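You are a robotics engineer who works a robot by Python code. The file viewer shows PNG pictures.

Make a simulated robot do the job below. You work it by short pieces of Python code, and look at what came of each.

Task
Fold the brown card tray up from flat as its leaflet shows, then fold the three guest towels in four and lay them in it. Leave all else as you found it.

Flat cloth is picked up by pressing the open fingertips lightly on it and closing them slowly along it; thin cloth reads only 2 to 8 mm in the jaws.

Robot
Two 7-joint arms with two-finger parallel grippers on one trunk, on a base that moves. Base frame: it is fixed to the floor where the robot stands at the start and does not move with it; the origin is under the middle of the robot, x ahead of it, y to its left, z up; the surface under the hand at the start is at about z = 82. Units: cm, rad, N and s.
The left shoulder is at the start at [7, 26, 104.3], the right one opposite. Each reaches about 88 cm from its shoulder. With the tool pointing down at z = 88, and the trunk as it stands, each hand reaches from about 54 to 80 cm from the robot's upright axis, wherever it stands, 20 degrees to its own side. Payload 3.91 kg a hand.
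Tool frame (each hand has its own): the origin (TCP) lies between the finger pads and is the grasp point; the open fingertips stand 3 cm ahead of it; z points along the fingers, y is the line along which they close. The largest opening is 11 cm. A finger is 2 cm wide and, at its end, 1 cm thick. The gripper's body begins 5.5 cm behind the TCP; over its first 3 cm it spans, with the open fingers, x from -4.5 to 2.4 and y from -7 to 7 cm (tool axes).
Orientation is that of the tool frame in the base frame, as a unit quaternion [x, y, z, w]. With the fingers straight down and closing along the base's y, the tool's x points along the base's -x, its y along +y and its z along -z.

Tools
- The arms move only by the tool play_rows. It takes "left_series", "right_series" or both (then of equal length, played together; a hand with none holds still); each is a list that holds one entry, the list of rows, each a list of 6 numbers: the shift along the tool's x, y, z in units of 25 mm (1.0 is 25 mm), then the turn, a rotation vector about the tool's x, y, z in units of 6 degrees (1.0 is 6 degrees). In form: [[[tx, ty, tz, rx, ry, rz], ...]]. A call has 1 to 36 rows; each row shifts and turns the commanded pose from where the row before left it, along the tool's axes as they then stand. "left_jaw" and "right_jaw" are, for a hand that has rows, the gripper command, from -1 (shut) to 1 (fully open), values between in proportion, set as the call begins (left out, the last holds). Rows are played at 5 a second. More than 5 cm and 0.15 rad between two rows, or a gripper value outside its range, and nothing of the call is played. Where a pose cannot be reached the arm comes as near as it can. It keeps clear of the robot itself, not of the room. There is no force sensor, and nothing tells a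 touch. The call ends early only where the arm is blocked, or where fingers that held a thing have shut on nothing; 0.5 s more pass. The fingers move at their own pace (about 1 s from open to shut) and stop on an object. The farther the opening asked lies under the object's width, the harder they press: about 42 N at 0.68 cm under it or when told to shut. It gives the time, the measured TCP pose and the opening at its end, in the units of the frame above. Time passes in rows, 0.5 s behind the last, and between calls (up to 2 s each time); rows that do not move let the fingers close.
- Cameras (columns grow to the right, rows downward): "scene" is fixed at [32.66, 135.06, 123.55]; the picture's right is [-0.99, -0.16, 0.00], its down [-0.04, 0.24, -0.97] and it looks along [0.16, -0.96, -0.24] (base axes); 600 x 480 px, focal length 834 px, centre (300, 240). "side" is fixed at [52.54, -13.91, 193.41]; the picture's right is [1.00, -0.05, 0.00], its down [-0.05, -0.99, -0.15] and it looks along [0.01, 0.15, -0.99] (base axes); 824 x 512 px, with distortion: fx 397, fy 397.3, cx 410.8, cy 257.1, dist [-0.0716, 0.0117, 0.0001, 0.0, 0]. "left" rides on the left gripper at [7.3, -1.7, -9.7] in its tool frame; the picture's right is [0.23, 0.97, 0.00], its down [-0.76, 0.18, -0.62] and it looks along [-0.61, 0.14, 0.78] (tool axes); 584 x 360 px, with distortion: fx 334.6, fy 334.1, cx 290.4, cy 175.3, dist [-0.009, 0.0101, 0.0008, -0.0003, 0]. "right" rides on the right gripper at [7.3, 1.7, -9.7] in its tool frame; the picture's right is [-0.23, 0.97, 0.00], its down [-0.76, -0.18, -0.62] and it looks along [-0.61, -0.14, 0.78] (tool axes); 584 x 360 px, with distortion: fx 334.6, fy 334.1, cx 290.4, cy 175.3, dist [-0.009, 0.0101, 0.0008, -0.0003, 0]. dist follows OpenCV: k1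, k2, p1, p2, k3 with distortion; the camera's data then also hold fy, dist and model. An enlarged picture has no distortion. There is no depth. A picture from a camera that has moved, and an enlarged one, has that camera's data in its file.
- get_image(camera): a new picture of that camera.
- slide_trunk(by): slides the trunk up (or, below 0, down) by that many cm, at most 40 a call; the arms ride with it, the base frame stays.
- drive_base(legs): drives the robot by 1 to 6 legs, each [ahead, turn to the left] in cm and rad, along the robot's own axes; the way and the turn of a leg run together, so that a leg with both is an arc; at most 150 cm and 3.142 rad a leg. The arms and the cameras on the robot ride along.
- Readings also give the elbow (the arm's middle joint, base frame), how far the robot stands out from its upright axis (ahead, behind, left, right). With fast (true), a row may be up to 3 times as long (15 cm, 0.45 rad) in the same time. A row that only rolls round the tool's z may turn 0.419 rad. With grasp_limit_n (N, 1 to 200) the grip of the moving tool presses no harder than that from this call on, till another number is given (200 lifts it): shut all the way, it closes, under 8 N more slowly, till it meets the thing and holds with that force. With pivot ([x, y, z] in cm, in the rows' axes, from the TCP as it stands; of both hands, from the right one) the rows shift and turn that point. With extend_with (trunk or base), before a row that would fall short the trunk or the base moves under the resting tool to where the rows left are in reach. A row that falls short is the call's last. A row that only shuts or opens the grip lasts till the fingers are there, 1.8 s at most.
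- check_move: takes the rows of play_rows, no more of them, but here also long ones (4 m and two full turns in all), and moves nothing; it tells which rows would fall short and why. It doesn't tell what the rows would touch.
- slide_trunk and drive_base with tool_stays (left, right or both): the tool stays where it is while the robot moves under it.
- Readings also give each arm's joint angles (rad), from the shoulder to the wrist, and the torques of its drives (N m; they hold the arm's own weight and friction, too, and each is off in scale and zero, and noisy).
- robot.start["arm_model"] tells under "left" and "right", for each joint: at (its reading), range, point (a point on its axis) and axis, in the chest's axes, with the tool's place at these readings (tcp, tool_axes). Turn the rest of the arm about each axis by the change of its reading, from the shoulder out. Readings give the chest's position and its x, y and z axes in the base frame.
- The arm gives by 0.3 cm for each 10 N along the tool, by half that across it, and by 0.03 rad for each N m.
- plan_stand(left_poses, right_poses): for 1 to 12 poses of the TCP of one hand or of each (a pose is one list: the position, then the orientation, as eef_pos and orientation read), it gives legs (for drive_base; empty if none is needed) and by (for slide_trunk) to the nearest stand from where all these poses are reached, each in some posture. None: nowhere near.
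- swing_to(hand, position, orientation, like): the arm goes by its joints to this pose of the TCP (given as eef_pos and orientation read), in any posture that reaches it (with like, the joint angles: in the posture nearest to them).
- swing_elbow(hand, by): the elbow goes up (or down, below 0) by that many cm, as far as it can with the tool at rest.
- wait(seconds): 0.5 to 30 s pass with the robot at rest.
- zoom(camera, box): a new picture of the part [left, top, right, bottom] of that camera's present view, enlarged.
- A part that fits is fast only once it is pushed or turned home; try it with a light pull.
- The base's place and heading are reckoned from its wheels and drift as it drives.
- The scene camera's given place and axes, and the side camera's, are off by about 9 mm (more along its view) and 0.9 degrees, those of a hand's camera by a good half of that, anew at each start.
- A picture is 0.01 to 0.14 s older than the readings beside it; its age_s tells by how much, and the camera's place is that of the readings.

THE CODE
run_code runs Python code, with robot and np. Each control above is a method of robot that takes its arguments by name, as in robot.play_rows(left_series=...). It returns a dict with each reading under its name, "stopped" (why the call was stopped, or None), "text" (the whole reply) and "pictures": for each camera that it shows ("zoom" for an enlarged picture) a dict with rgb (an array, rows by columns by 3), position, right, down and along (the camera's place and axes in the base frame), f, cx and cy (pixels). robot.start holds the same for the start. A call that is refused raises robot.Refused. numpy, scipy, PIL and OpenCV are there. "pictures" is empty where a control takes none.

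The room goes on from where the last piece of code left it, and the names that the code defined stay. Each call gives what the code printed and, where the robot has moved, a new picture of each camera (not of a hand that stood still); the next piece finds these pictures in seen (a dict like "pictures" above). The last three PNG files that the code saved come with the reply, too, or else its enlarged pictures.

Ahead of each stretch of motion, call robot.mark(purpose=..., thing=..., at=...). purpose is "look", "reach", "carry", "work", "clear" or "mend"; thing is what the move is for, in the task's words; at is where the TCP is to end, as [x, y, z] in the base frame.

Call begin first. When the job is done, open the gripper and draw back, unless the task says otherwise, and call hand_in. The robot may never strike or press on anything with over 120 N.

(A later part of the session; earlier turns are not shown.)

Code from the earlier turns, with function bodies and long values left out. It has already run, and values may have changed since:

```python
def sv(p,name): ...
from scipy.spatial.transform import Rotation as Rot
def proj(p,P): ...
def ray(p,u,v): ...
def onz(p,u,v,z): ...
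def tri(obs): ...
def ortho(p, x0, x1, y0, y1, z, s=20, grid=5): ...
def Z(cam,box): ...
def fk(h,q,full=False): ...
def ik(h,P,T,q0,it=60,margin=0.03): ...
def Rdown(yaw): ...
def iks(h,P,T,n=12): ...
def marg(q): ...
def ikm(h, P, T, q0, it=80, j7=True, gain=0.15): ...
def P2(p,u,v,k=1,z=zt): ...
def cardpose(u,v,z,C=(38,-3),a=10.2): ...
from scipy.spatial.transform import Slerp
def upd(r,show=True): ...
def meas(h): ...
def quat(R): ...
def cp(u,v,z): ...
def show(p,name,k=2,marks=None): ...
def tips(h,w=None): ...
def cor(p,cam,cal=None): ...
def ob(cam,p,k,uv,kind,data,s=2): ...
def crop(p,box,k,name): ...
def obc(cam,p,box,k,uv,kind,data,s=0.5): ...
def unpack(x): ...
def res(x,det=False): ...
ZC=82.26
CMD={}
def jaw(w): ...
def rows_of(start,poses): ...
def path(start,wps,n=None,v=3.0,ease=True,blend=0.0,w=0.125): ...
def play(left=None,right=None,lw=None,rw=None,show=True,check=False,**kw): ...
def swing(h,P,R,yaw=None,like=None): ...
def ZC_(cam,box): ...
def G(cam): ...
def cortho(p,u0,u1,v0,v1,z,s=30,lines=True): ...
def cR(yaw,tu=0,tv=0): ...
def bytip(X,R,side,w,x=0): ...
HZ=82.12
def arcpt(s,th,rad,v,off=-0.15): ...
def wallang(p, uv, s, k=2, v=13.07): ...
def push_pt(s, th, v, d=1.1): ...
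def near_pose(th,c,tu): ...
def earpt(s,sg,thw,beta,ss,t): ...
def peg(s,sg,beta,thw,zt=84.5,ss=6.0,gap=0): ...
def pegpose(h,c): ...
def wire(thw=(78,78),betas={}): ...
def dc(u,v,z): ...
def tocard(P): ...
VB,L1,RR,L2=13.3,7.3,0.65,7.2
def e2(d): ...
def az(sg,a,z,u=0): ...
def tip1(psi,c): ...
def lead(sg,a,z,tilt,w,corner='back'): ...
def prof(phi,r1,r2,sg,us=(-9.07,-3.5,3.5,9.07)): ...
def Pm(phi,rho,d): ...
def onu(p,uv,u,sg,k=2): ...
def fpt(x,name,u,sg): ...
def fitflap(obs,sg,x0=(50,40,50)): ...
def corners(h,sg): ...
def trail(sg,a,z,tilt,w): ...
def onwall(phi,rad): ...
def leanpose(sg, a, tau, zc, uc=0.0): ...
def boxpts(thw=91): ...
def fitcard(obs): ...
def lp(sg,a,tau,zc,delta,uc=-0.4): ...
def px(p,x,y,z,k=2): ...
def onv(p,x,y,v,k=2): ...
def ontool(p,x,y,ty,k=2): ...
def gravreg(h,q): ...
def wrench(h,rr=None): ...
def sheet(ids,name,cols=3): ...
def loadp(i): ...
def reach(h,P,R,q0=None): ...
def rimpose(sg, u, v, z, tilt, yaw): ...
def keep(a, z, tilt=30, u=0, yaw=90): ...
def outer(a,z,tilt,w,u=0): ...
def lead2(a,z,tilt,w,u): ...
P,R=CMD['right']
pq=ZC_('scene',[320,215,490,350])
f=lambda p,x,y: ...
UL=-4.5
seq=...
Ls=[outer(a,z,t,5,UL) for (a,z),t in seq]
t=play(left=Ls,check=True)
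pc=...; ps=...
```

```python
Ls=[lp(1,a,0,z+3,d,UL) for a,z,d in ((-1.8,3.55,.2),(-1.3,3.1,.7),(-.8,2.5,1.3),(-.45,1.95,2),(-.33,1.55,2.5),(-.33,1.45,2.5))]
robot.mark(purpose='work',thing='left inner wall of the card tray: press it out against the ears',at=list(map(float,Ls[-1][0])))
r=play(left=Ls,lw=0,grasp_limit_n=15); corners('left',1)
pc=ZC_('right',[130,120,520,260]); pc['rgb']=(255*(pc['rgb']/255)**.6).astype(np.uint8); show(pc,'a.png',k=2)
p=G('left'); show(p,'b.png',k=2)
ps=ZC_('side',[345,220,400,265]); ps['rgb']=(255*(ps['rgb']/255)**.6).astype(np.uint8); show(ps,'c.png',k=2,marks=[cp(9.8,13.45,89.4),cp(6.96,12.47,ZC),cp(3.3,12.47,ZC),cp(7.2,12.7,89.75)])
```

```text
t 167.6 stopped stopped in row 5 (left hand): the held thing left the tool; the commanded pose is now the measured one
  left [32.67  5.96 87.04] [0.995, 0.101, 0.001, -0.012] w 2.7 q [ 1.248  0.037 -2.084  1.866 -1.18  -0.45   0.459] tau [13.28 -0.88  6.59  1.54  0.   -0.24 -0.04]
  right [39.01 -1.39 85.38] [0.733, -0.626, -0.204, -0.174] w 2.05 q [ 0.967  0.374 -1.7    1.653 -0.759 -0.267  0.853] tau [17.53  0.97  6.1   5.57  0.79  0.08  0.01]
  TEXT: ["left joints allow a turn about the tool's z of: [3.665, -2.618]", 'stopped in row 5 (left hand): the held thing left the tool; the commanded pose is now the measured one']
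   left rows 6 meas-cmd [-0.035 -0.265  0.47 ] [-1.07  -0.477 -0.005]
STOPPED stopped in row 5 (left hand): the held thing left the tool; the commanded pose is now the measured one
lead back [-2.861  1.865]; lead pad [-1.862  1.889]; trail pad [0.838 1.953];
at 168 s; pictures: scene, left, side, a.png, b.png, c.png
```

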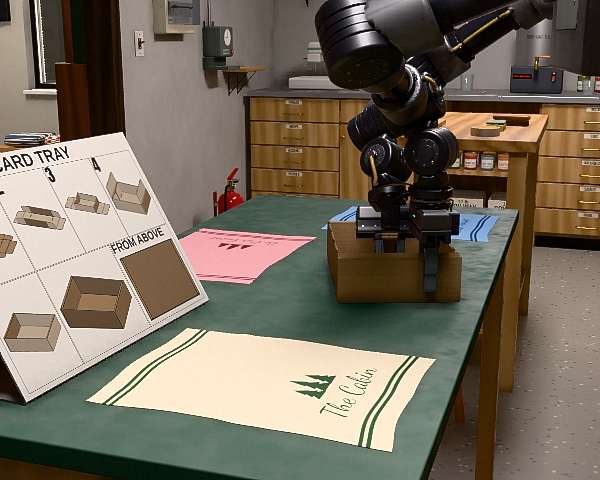

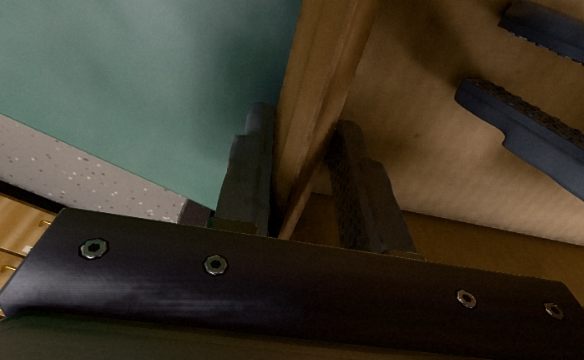

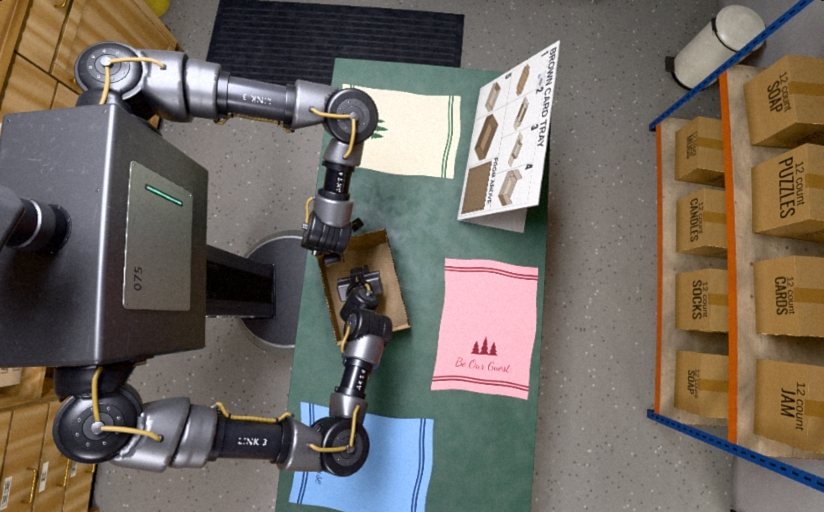

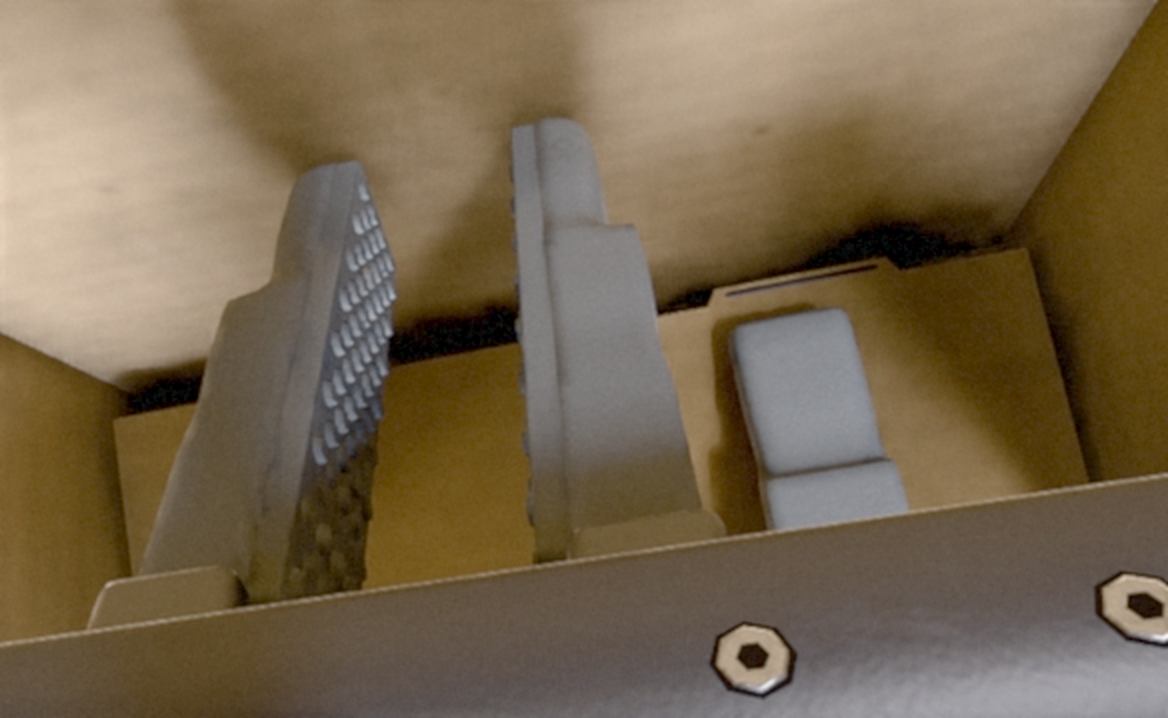

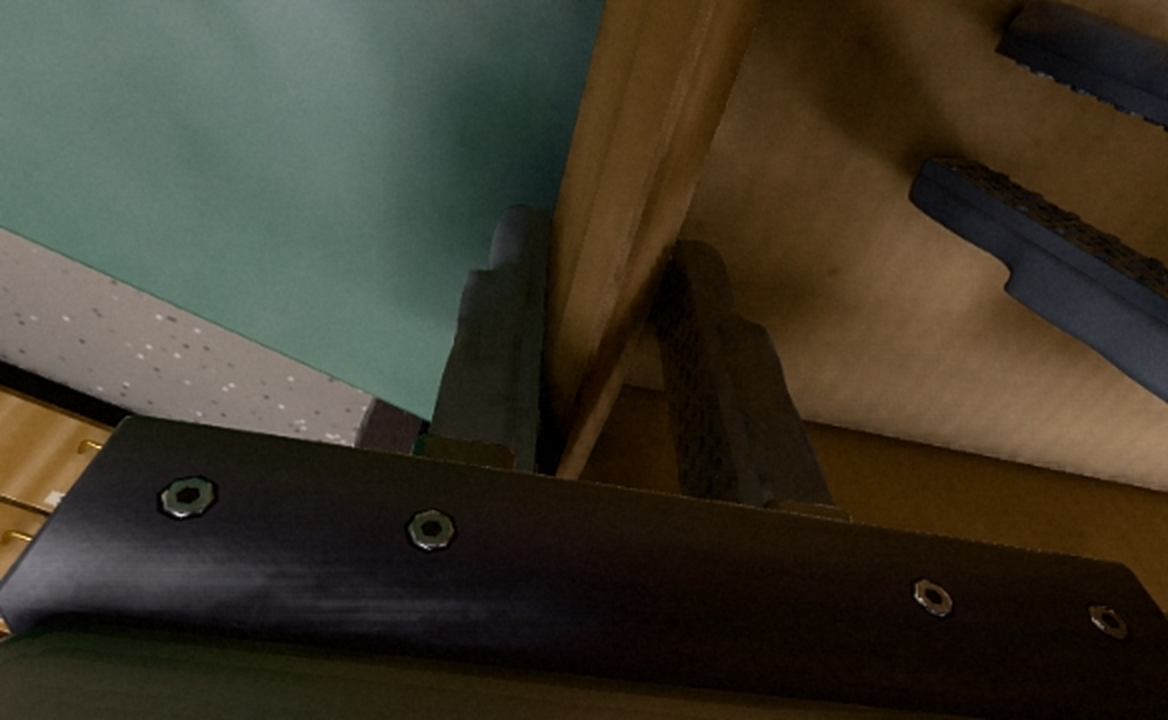

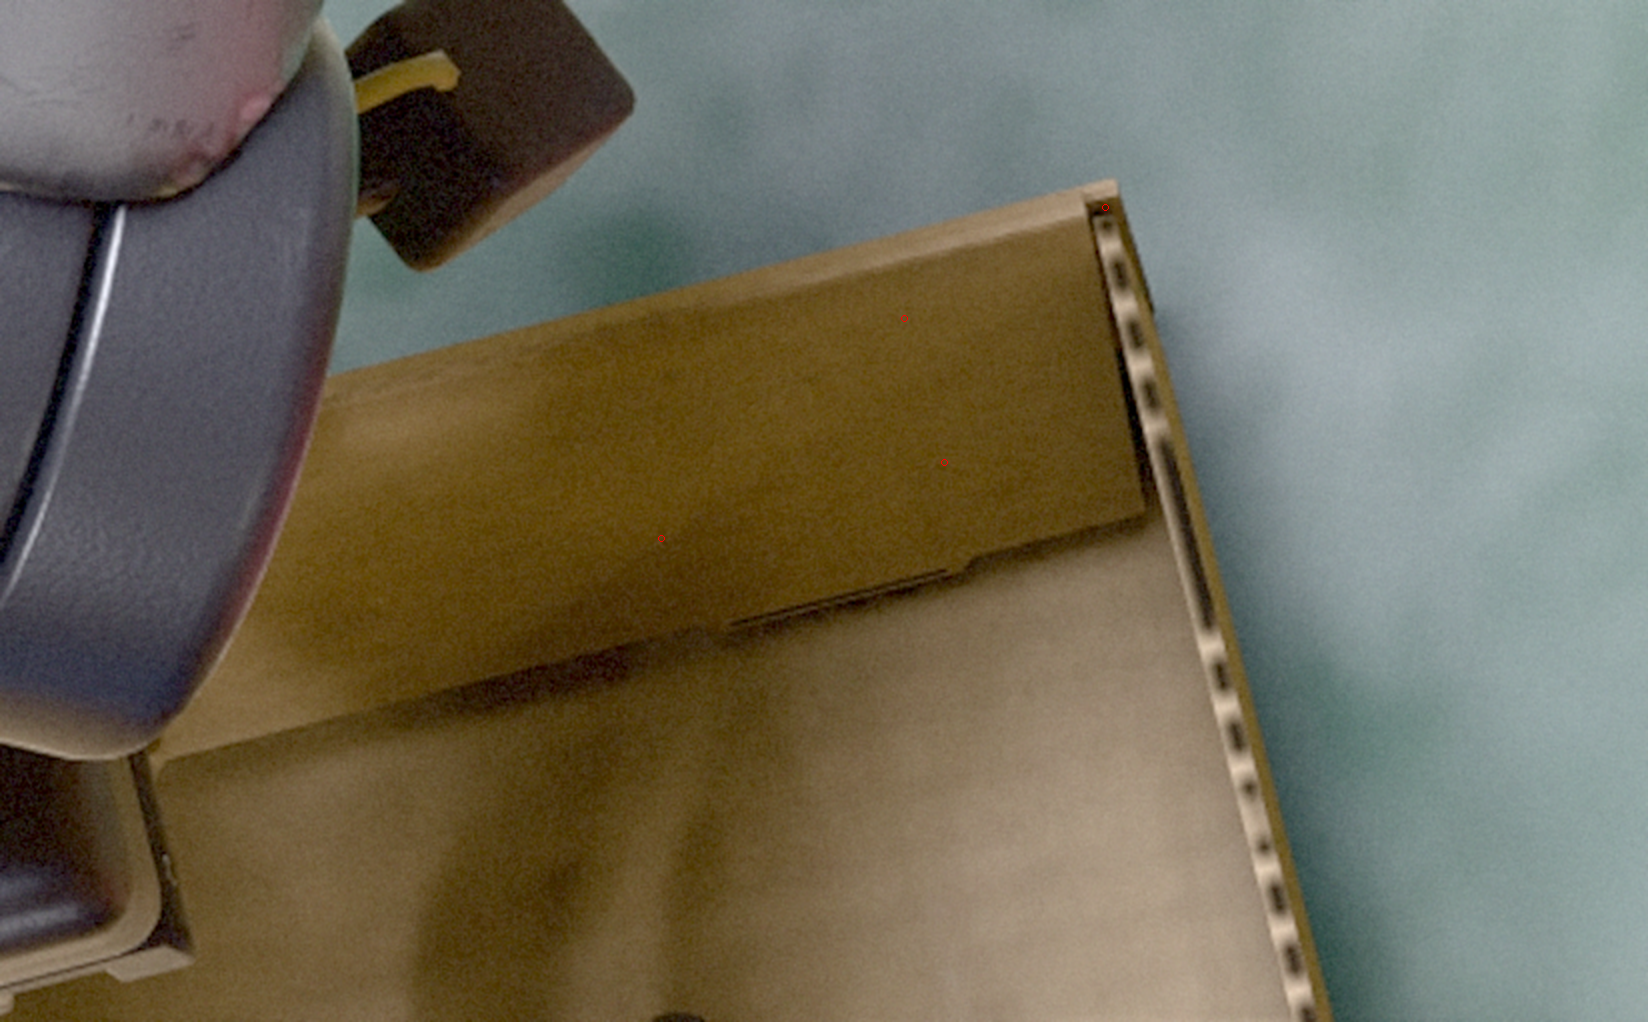

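```python
CMD['left']=meas('left'); CMD['right']=meas('right')
Ls=[lp(1,a,0,z+3,d,UL) for a,z,d in ((-.4,1.7,2),(-.25,1.5,2.5),(-.25,1.5,2.5))]
robot.mark(purpose='work',thing='left inner wall of the card tray: press it out against the ears',at=list(map(float,Ls[-1][0])))
r=play(left=Ls,lw=0,grasp_limit_n=15); corners('left',1)
pc=ZC_('right',[330,135,480,215]); pc['rgb']=(255*(pc['rgb']/255)**.6).astype(np.uint8); show(pc,'a.png',k=2)
p=G('left'); show(p,'b.png',k=2)
ps=ZC_('side',[345,220,400,265]); ps['rgb']=(255*(ps['rgb']/255)**.6).astype(np.uint8); show(ps,'c.png',k=2,marks=[cp(9.8,13.45,89.4),cp(6.96,12.47,ZC),cp(3.3,12.47,ZC),cp(7.2,12.7,89.75)])
```

```text
t 168.7 stopped None
  left [32.65  6.23 86.85] [0.995, 0.101, -0.002, -0.018] w 2.23 q [ 1.244  0.037 -2.086  1.855 -1.185 -0.44   0.452] tau [13.26  0.4   4.85  1.7  -0.25 -0.38 -0.06]
  right [39.02 -1.39 85.37] [0.733, -0.625, -0.203, -0.174] w 2.05 q [ 0.967  0.374 -1.7    1.649 -0.757 -0.267  0.852] tau [17.93  1.56  6.38  5.5   0.7  -0.13  0.04]
  TEXT: ["left joints allow a turn about the tool's z of: [3.491, -2.618]"]
   left rows 3 meas-cmd [-0.039 -0.074  0.23 ] [-0.42  -0.066  0.001]
lead back [-2.319  1.655]; lead pad [-1.32   1.692]; trail pad [0.908 1.772];
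at 171 s; pictures: scene, left, side, a.png, b.png, c.png
```

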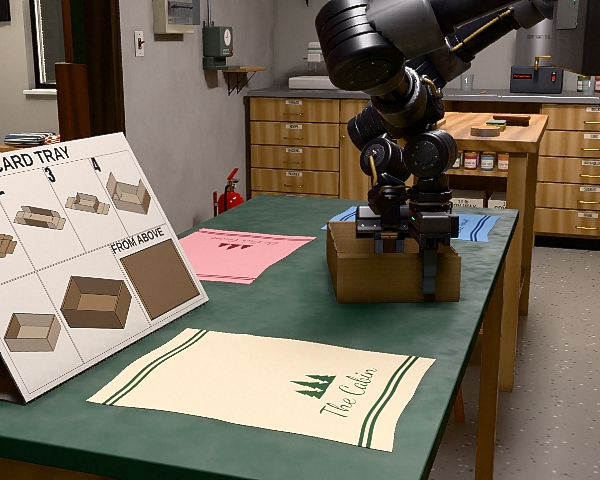

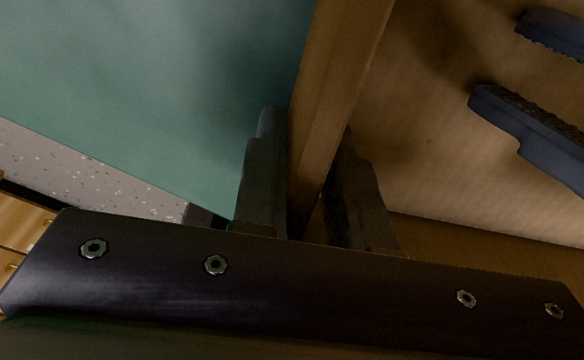

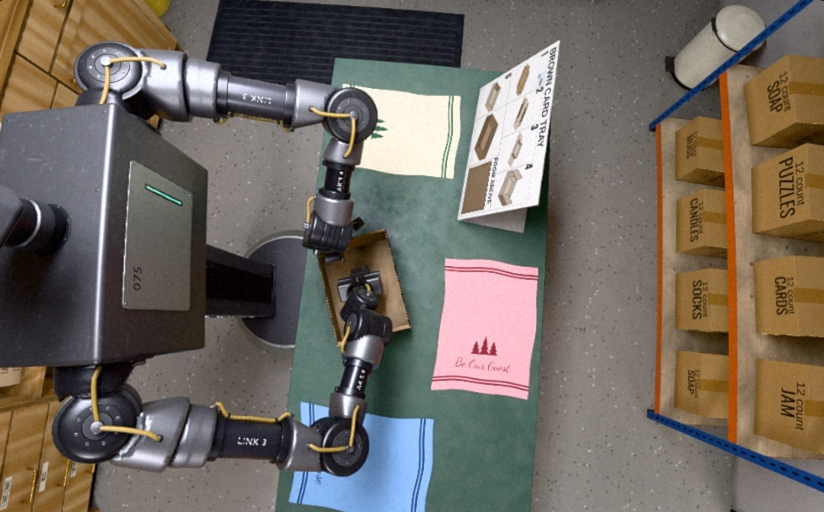

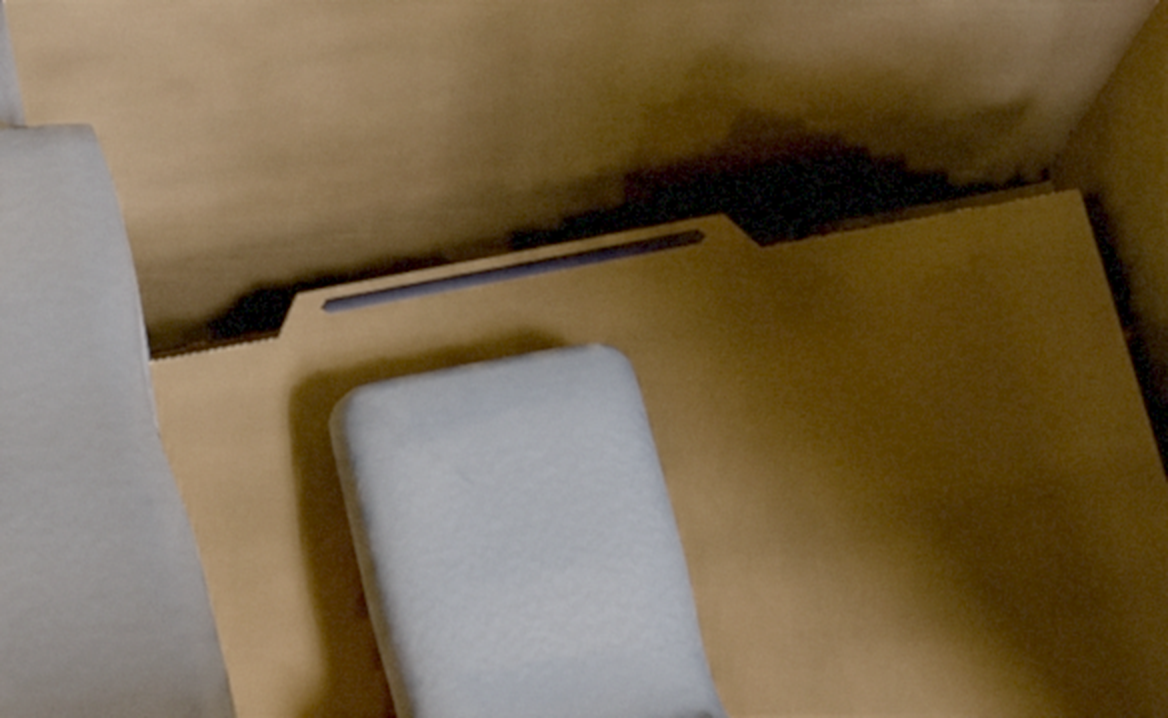

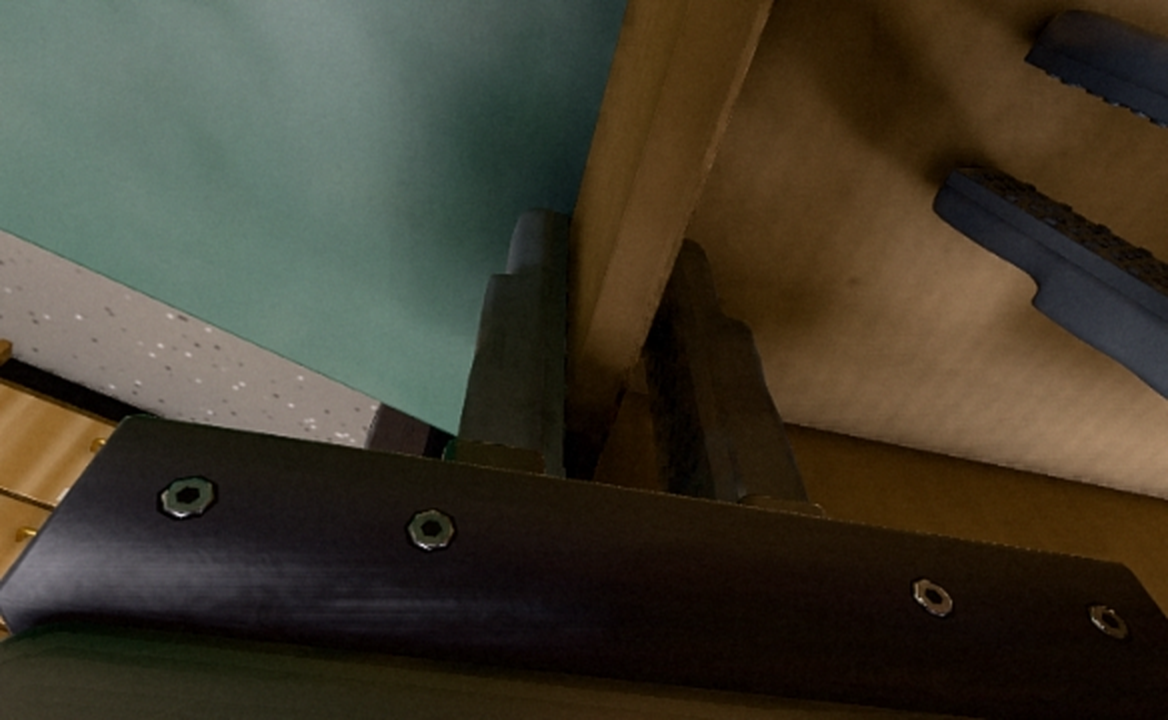

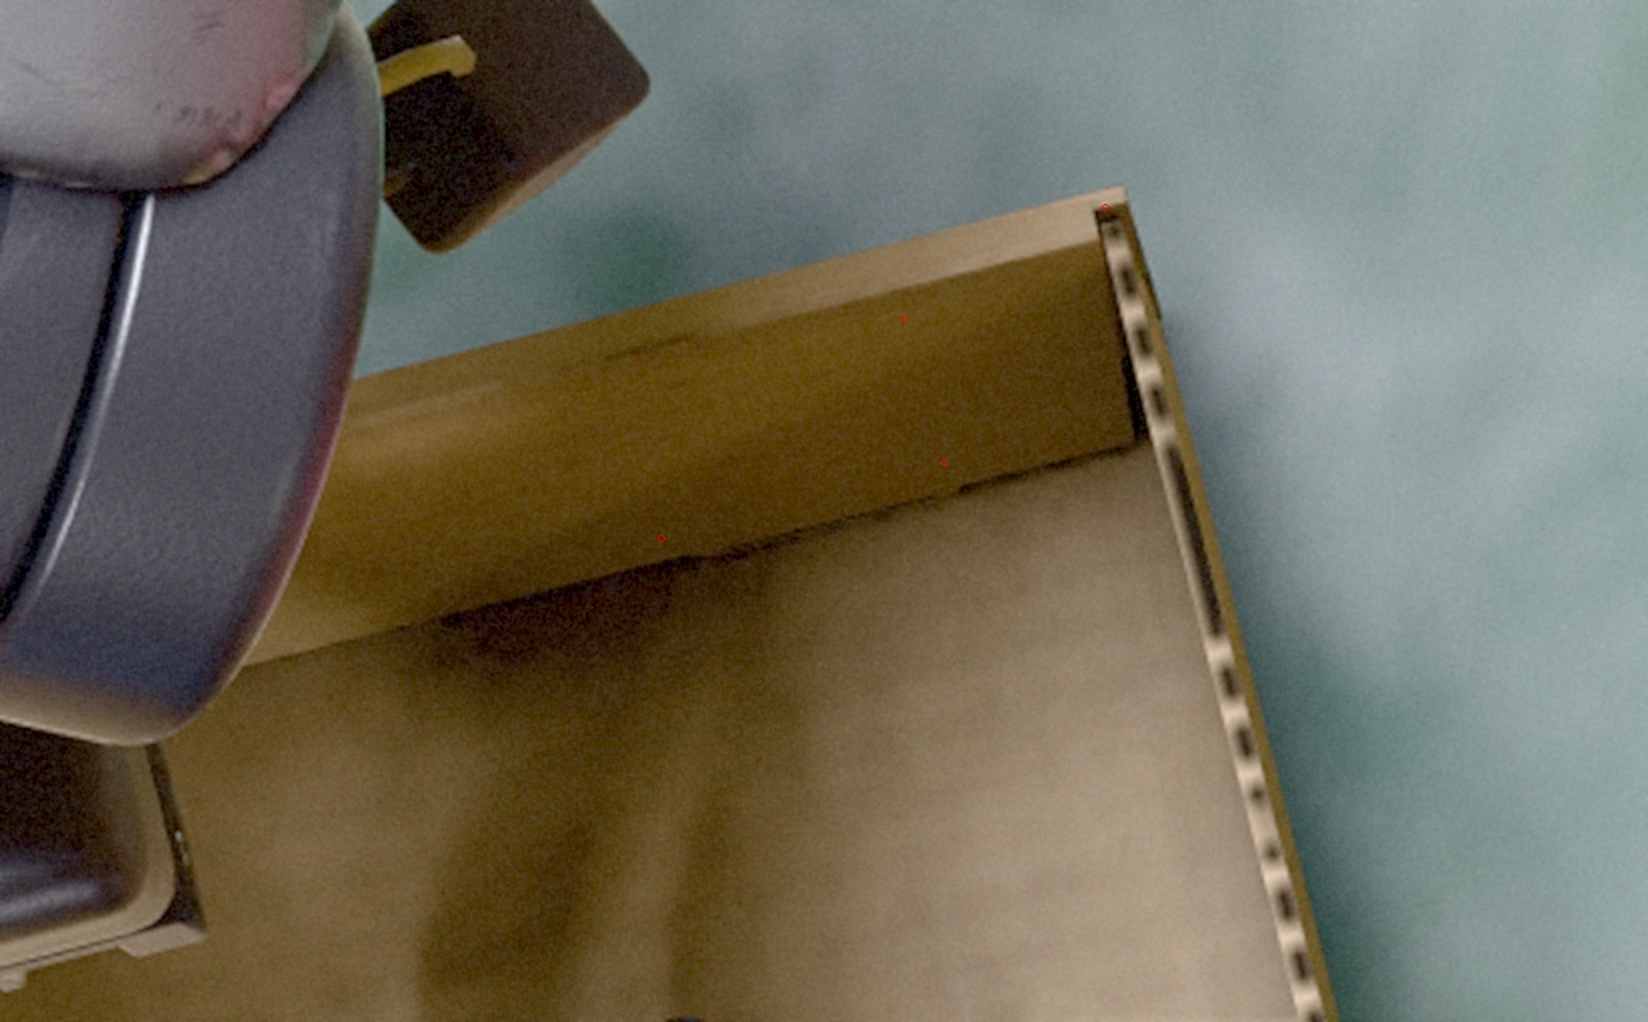

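```python
g=robot.get_image(camera='scene'); upd(g) if 'left_width' in g else print(g.keys())
ps=ZC_('side',[300,210,420,345]); show(ps,'c.png',k=2,marks=[cp(9.8,-13.55,89.4),cp(9.8,13.45,89.4),cp(9.6,13.1,89.35)])
pq=ZC_('scene',[320,215,490,350]); show(pq,'b.png',k=2,marks=[cp(9.8,-13.4,89.5),cp(9.8,13.4,82.02),cp(-9.8,13.4,82.02),cp(9.8,13.45,89.4),cp(-9.8,13.45,89.4)])
corners('left',1)
```

```text
dict_keys(['stopped', 'text', 'taken', 'pictures'])
lead back [-2.319  1.655]; lead pad [-1.32   1.692]; trail pad [0.908 1.772];
at 173 s; pictures: c.png, b.png
```

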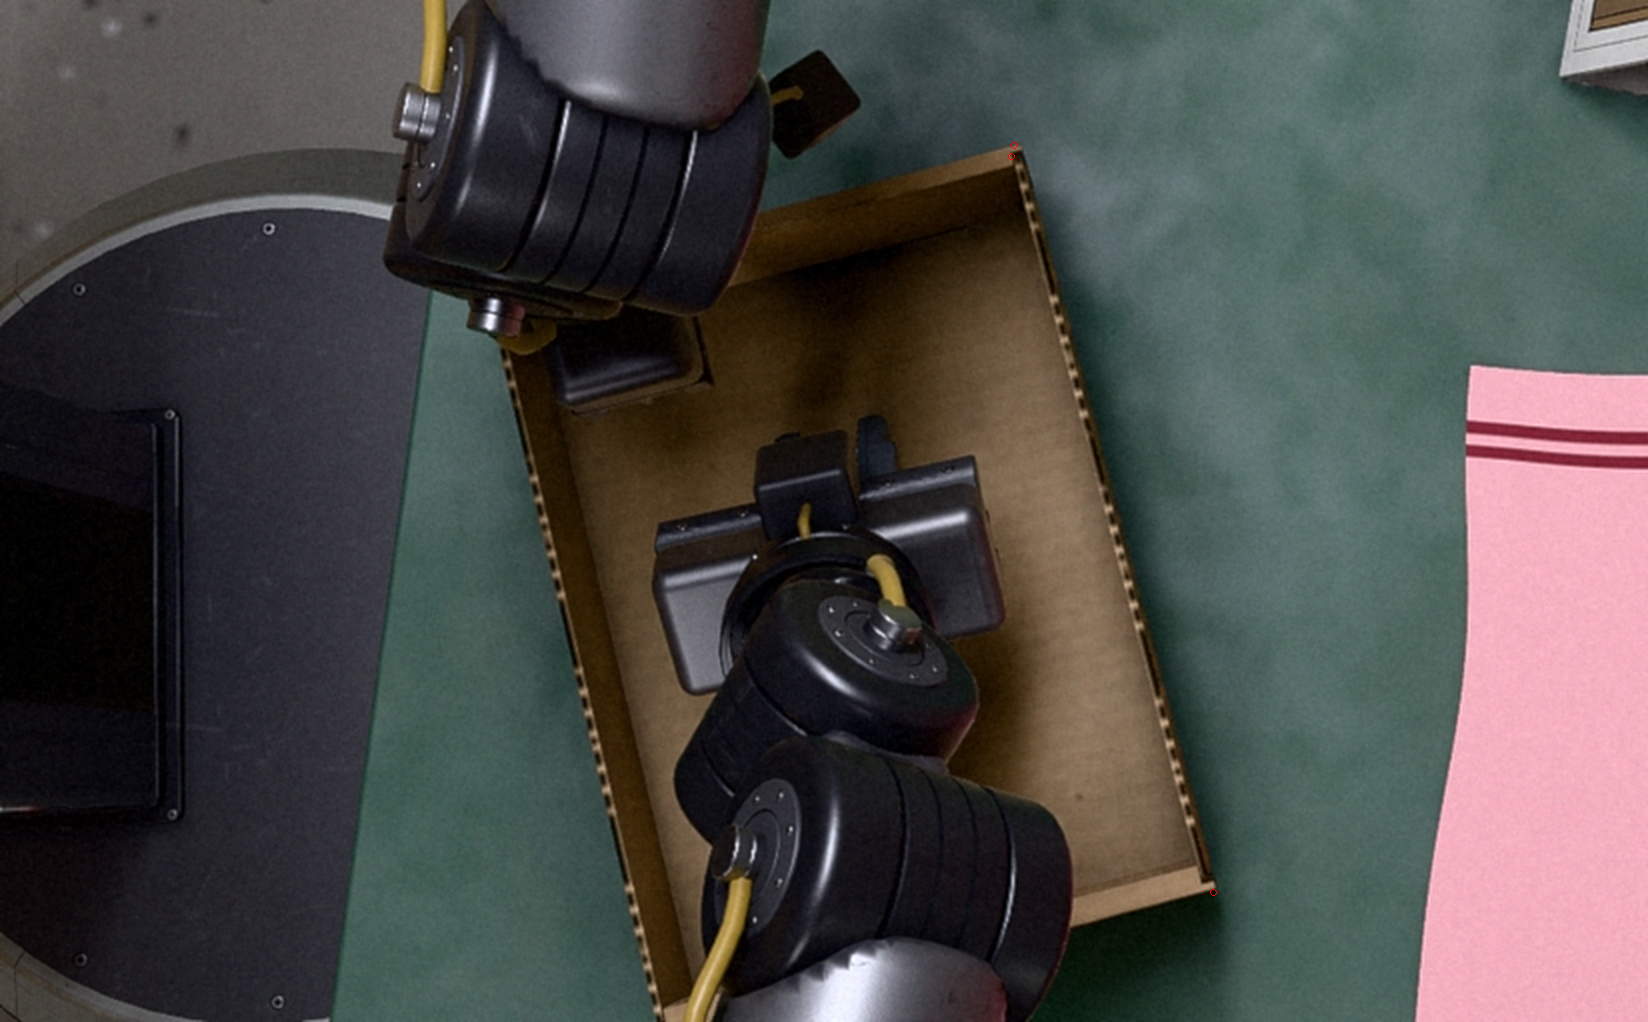

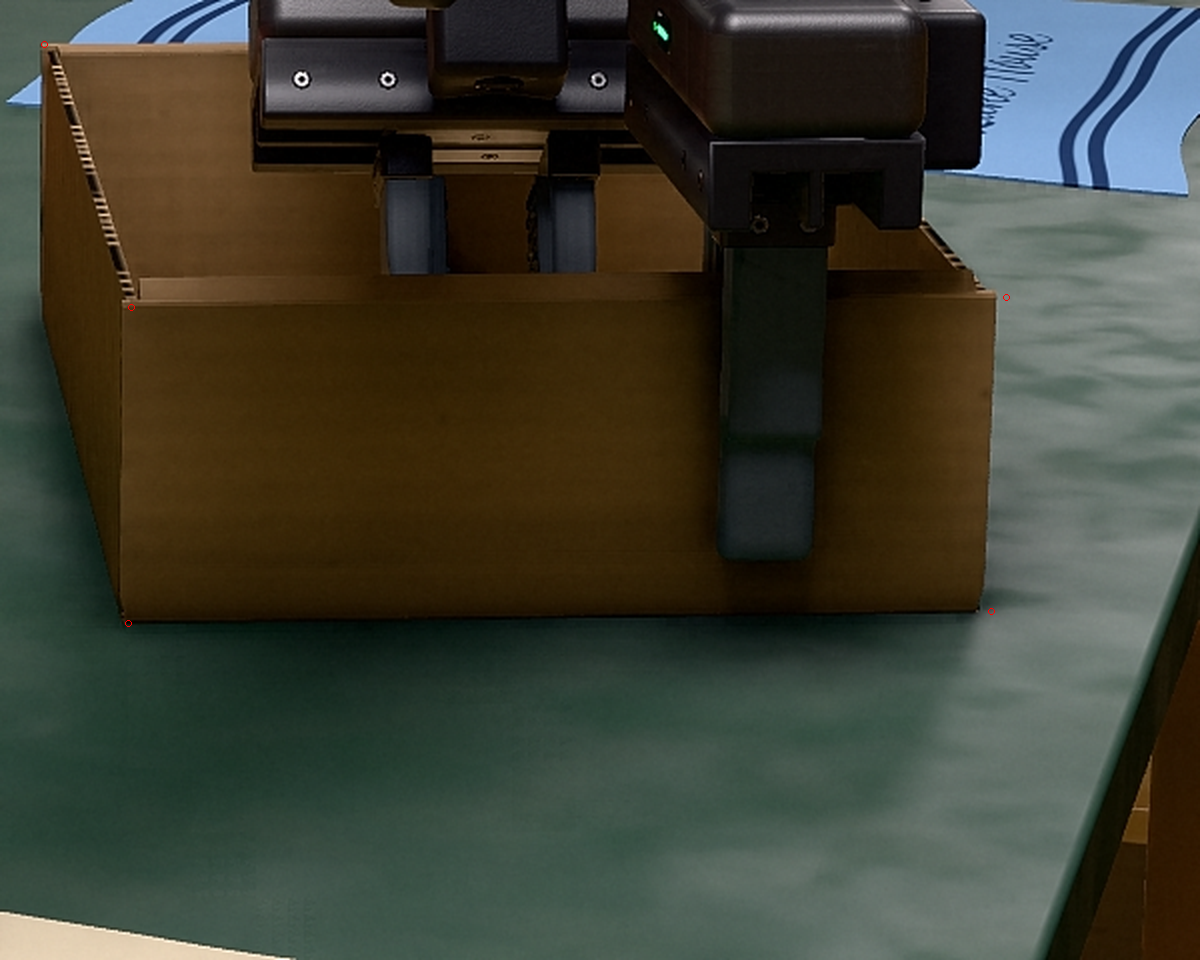

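```python
fitcard([(ps,(1214,887),(9.8,-13.5,89.4)),(ps,(1019,146),(9.8,13.45,89.5)),(pq,(41,44),(9.8,-13.4,89.5)),(pq,(120,621),(9.8,13.4,82.02)),(pq,(979,610),(-9.8,13.4,82.02))])
Ls=[lp(1,-.28,0,4.6,2.5,UL-.15)]*3
robot.mark(purpose='work',thing='left inner wall of the card tray: press it out against the ears',at=list(map(float,Ls[-1][0])))
r=play(left=Ls,lw=0,grasp_limit_n=32); corners('left',1)
pc=ZC_('right',[330,135,480,215]); pc['rgb']=(255*(pc['rgb']/255)**.6).astype(np.uint8); show(pc,'a.png',k=2)
pq=ZC_('scene',[320,215,490,350]); show(pq,'b.png',k=2)
ps=ZC_('side',[345,220,400,265]); ps['rgb']=(255*(ps['rgb']/255)**.6).astype(np.uint8); show(ps,'c.png',k=2,marks=[cp(9.8,13.45,89.4),cp(6.96,12.47,ZC),cp(3.3,12.47,ZC),cp(7.2,12.7,89.75)])
```

```text
[39.859 -5.52  11.36 ] 0.11324999288183074
t 173.8 stopped None
  left [32.74  6.25 86.73] [0.995, 0.101, -0.001, -0.009] w 0.87 q [ 1.239  0.054 -2.082  1.862 -1.168 -0.459  0.435] tau [14.61 -0.72  6.76  2.45 -0.55 -0.16 -0.07]
  right [39.12 -1.46 85.44] [0.733, -0.626, -0.202, -0.174] w 2.05 q [ 0.969  0.374 -1.7    1.651 -0.759 -0.267  0.853] tau [15.82  0.    6.04  5.73  0.71  0.27  0.  ]
  TEXT: ["left joints allow a turn about the tool's z of: [3.491, -2.618]"]
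   left rows 3 meas-cmd [ 0.005 -0.079  0.01 ] [-1.435 -0.281  0.233]
lead back [-1.739  1.585]; lead pad [-0.739  1.603]; trail pad [0.131 1.618];
at 174 s; pictures: scene, left, side, a.png, b.png, c.png
```

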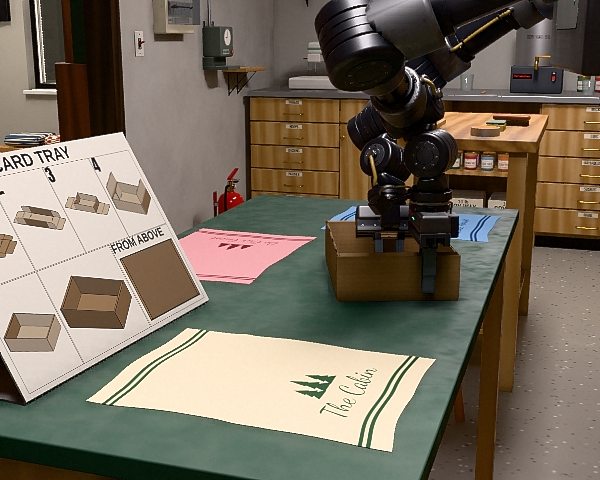

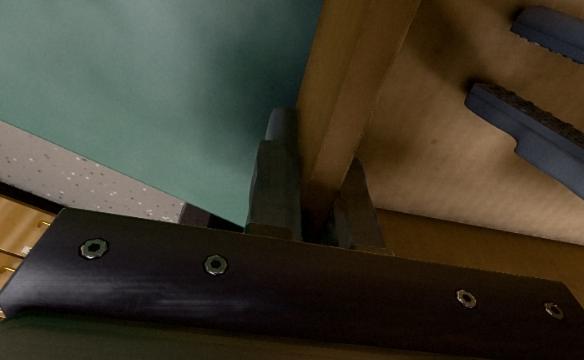

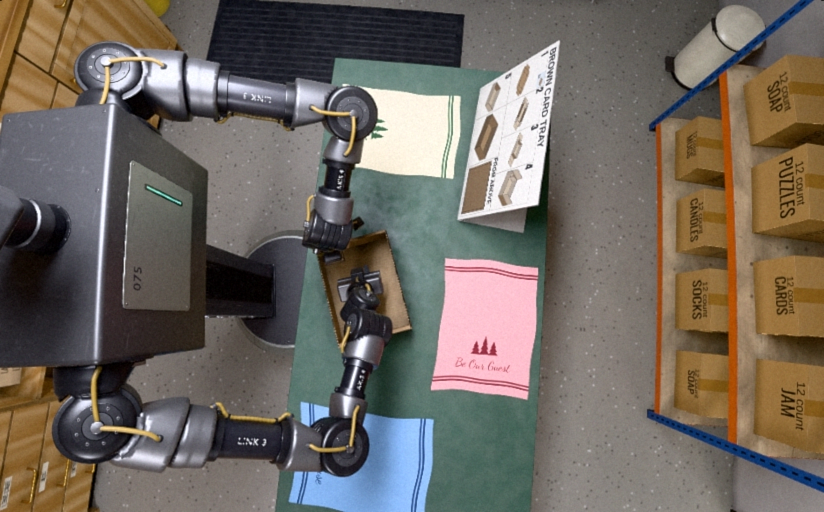

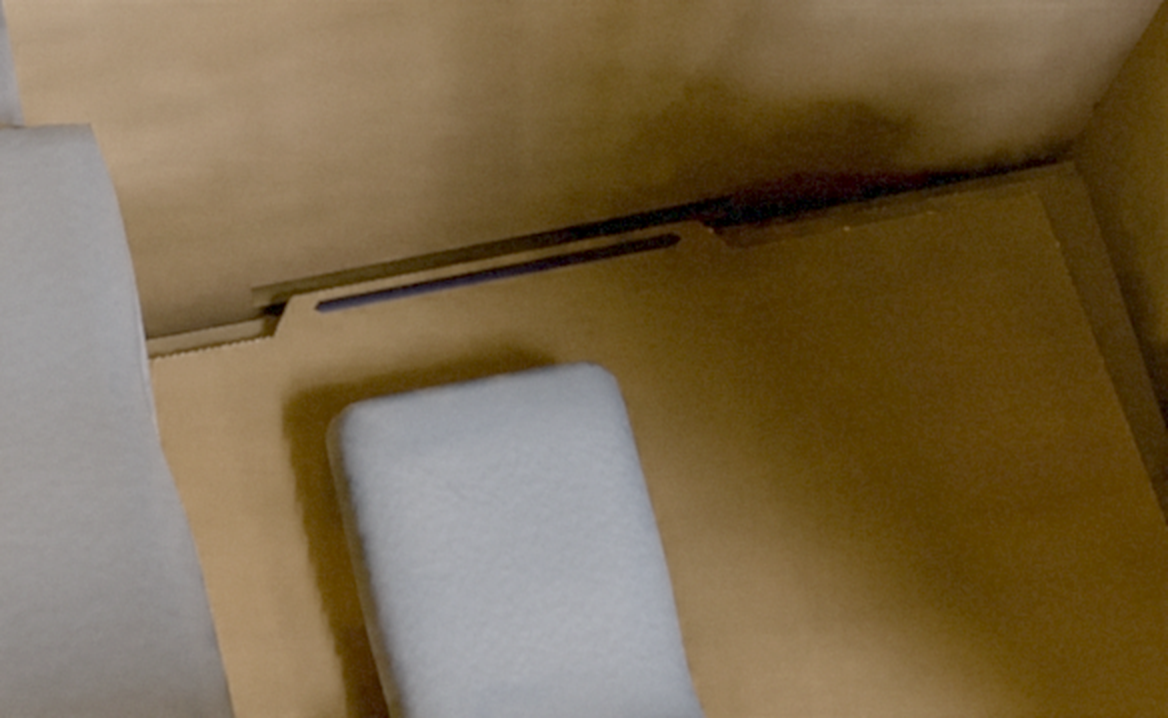

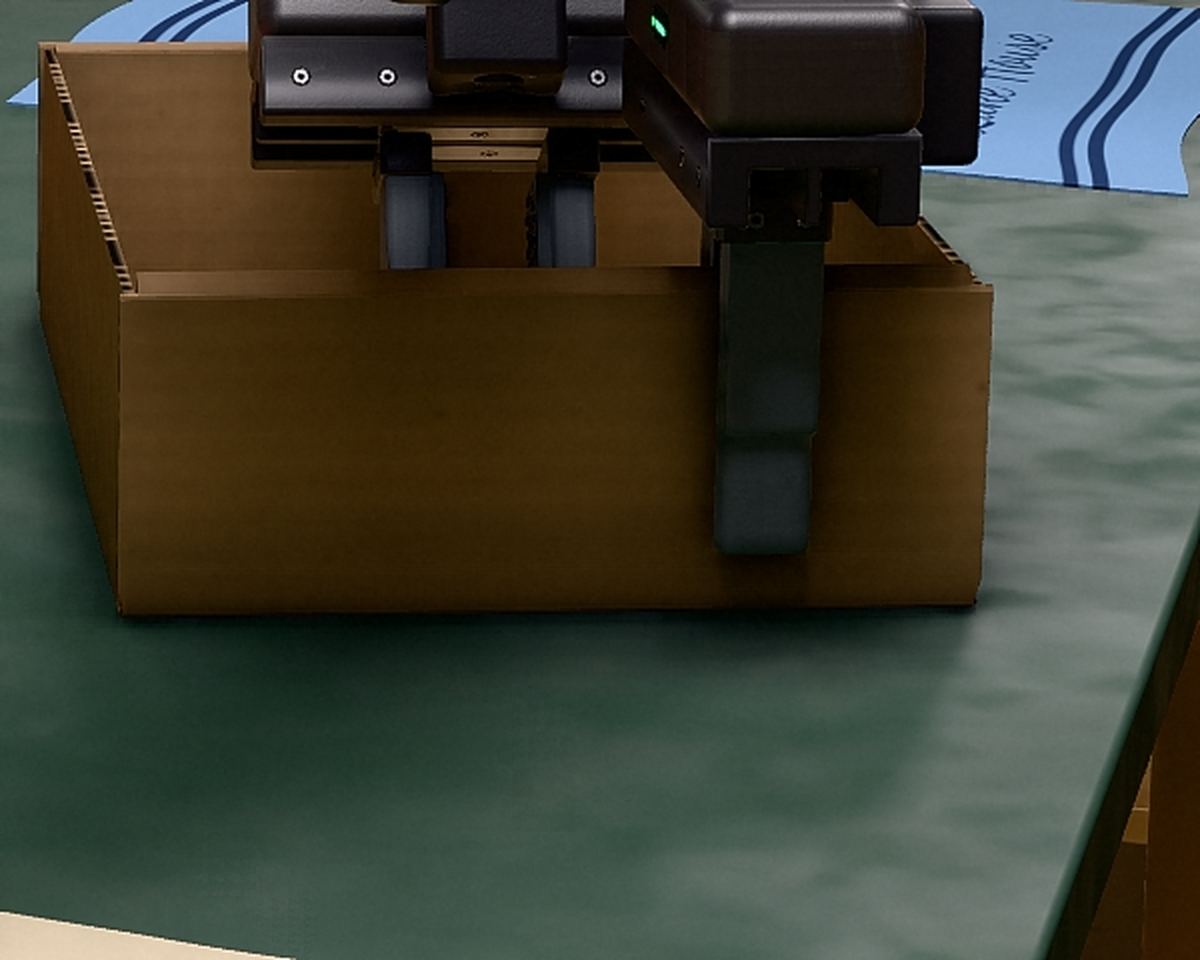

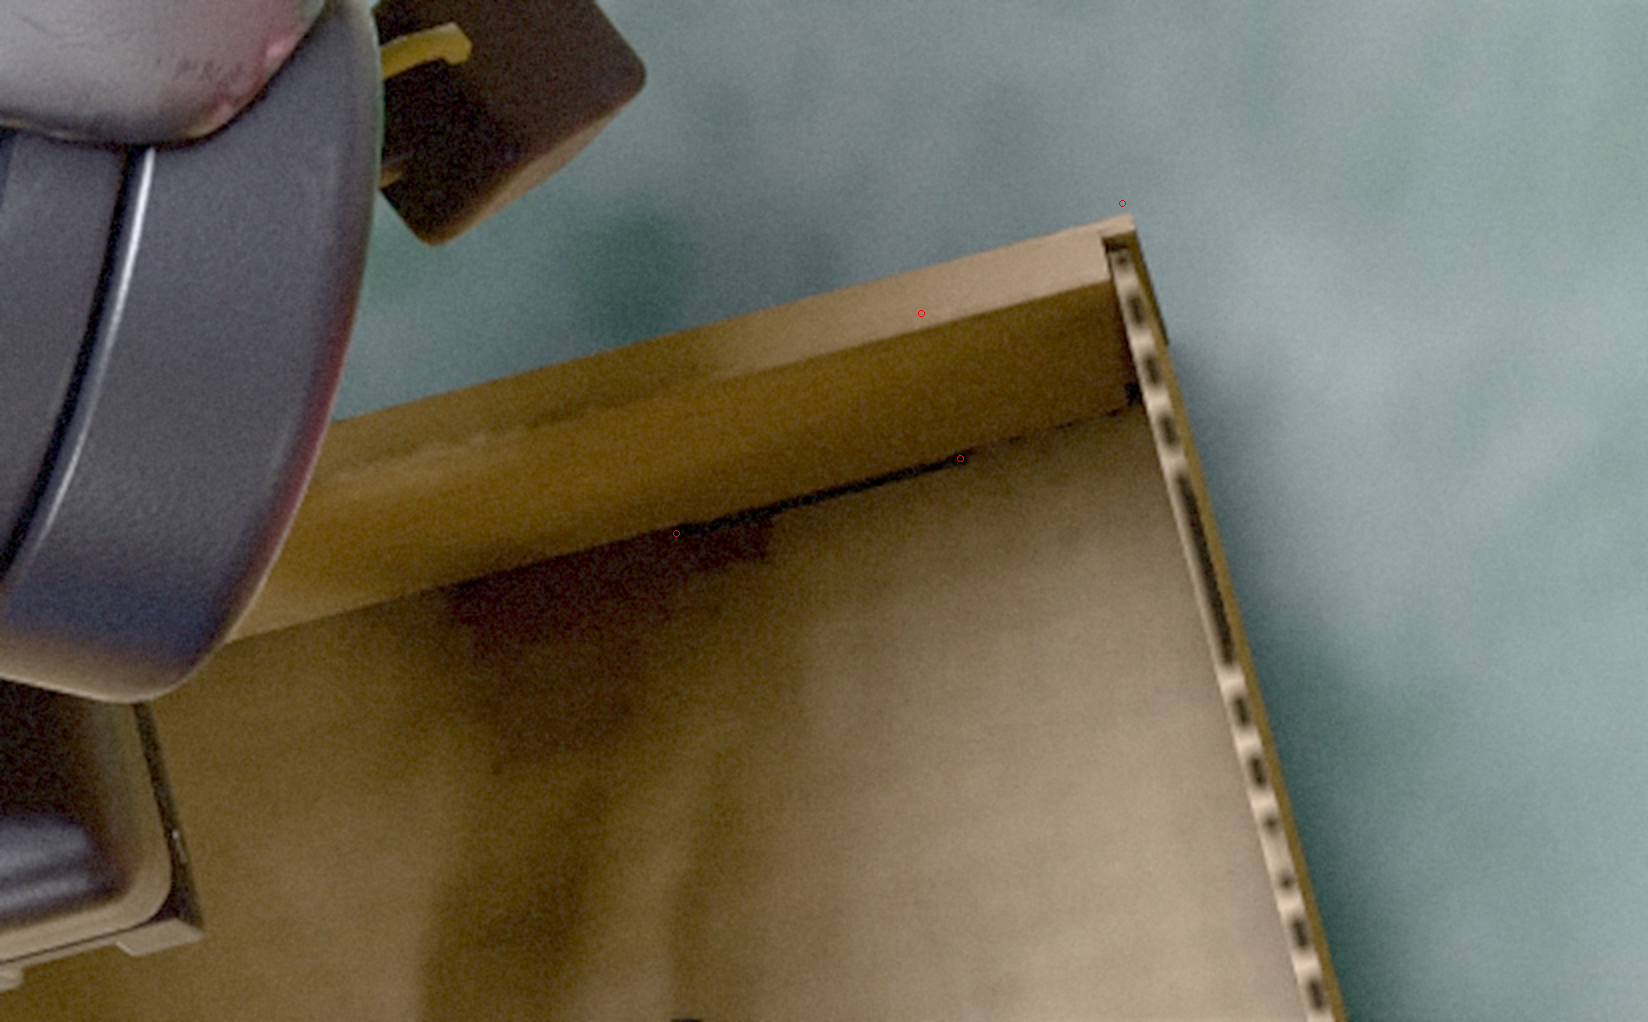

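```python
e=tocard(px(ps,930,322,89.9)); print(e, tocard(px(ps,930,264,89.6)))
VR=e[1]+0.1
HOV=rimpose(1,7.3,VR,90.7,33,90)
Rs=path(CMD['right'],[keep(-8.6,3.6,u=2.6),keep(-6.5,8.2,u=6.6,tilt=32),(HOV[0]+[0,0,.5],HOV[1]),HOV],v=2.6,blend=1.2); print(len(Rs))
t=play(right=Rs,check=True)
if 'every row is in reach' in t:
    robot.mark(purpose='reach',thing='top of the left inner wall of the card tray',at=list(map(float,HOV[0])))
    r=play(right=Rs,rw=0)
    pq=ZC_('scene',[320,215,490,350]); show(pq,'b.png',k=2)
    pc=ZC_('right',[200,40,400,170]); pc['rgb']=(255*(pc['rgb']/255)**.6).astype(np.uint8); show(pc,'a.png',k=2,marks=[cp(u,VR+d,90.0) for u in (5,7.3,9.38) for d in (0,.2)])
    pl=ZC_('left',[230,0,430,130]); pl['rgb']=(255*(pl['rgb']/255)**.6).astype(np.uint8); show(pl,'c.png',k=2)
```

```text
[ 7.28  12.546 89.9  ] [ 7.44  13.287 89.6  ]
10
every row is in reach
t 176.7 stopped None
  left [32.82  6.24 86.79] [0.995, 0.1, -0.001, -0.009] w 0.84 q [ 1.239  0.054 -2.082  1.861 -1.168 -0.457  0.433] tau [13.04 -0.12  5.52  2.2  -0.61  0.23 -0.03]
  right [44.66  7.42 93.42] [0.743, -0.607, -0.218, -0.178] w 0.0 q [ 1.133  0.155 -1.62   1.492 -0.902 -0.127  0.97 ] tau [21.1  -0.42  8.03  5.54  1.01  0.16  0.09]
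  TEXT: ["right joints allow a turn about the tool's z of: [1.571, -3.84]"]
   right rows 10 meas-cmd [-0.05   0.028 -0.149] [-0.298 -0.052  0.148]
at 177 s; pictures: scene, right, side, b.png, a.png, c.png
```

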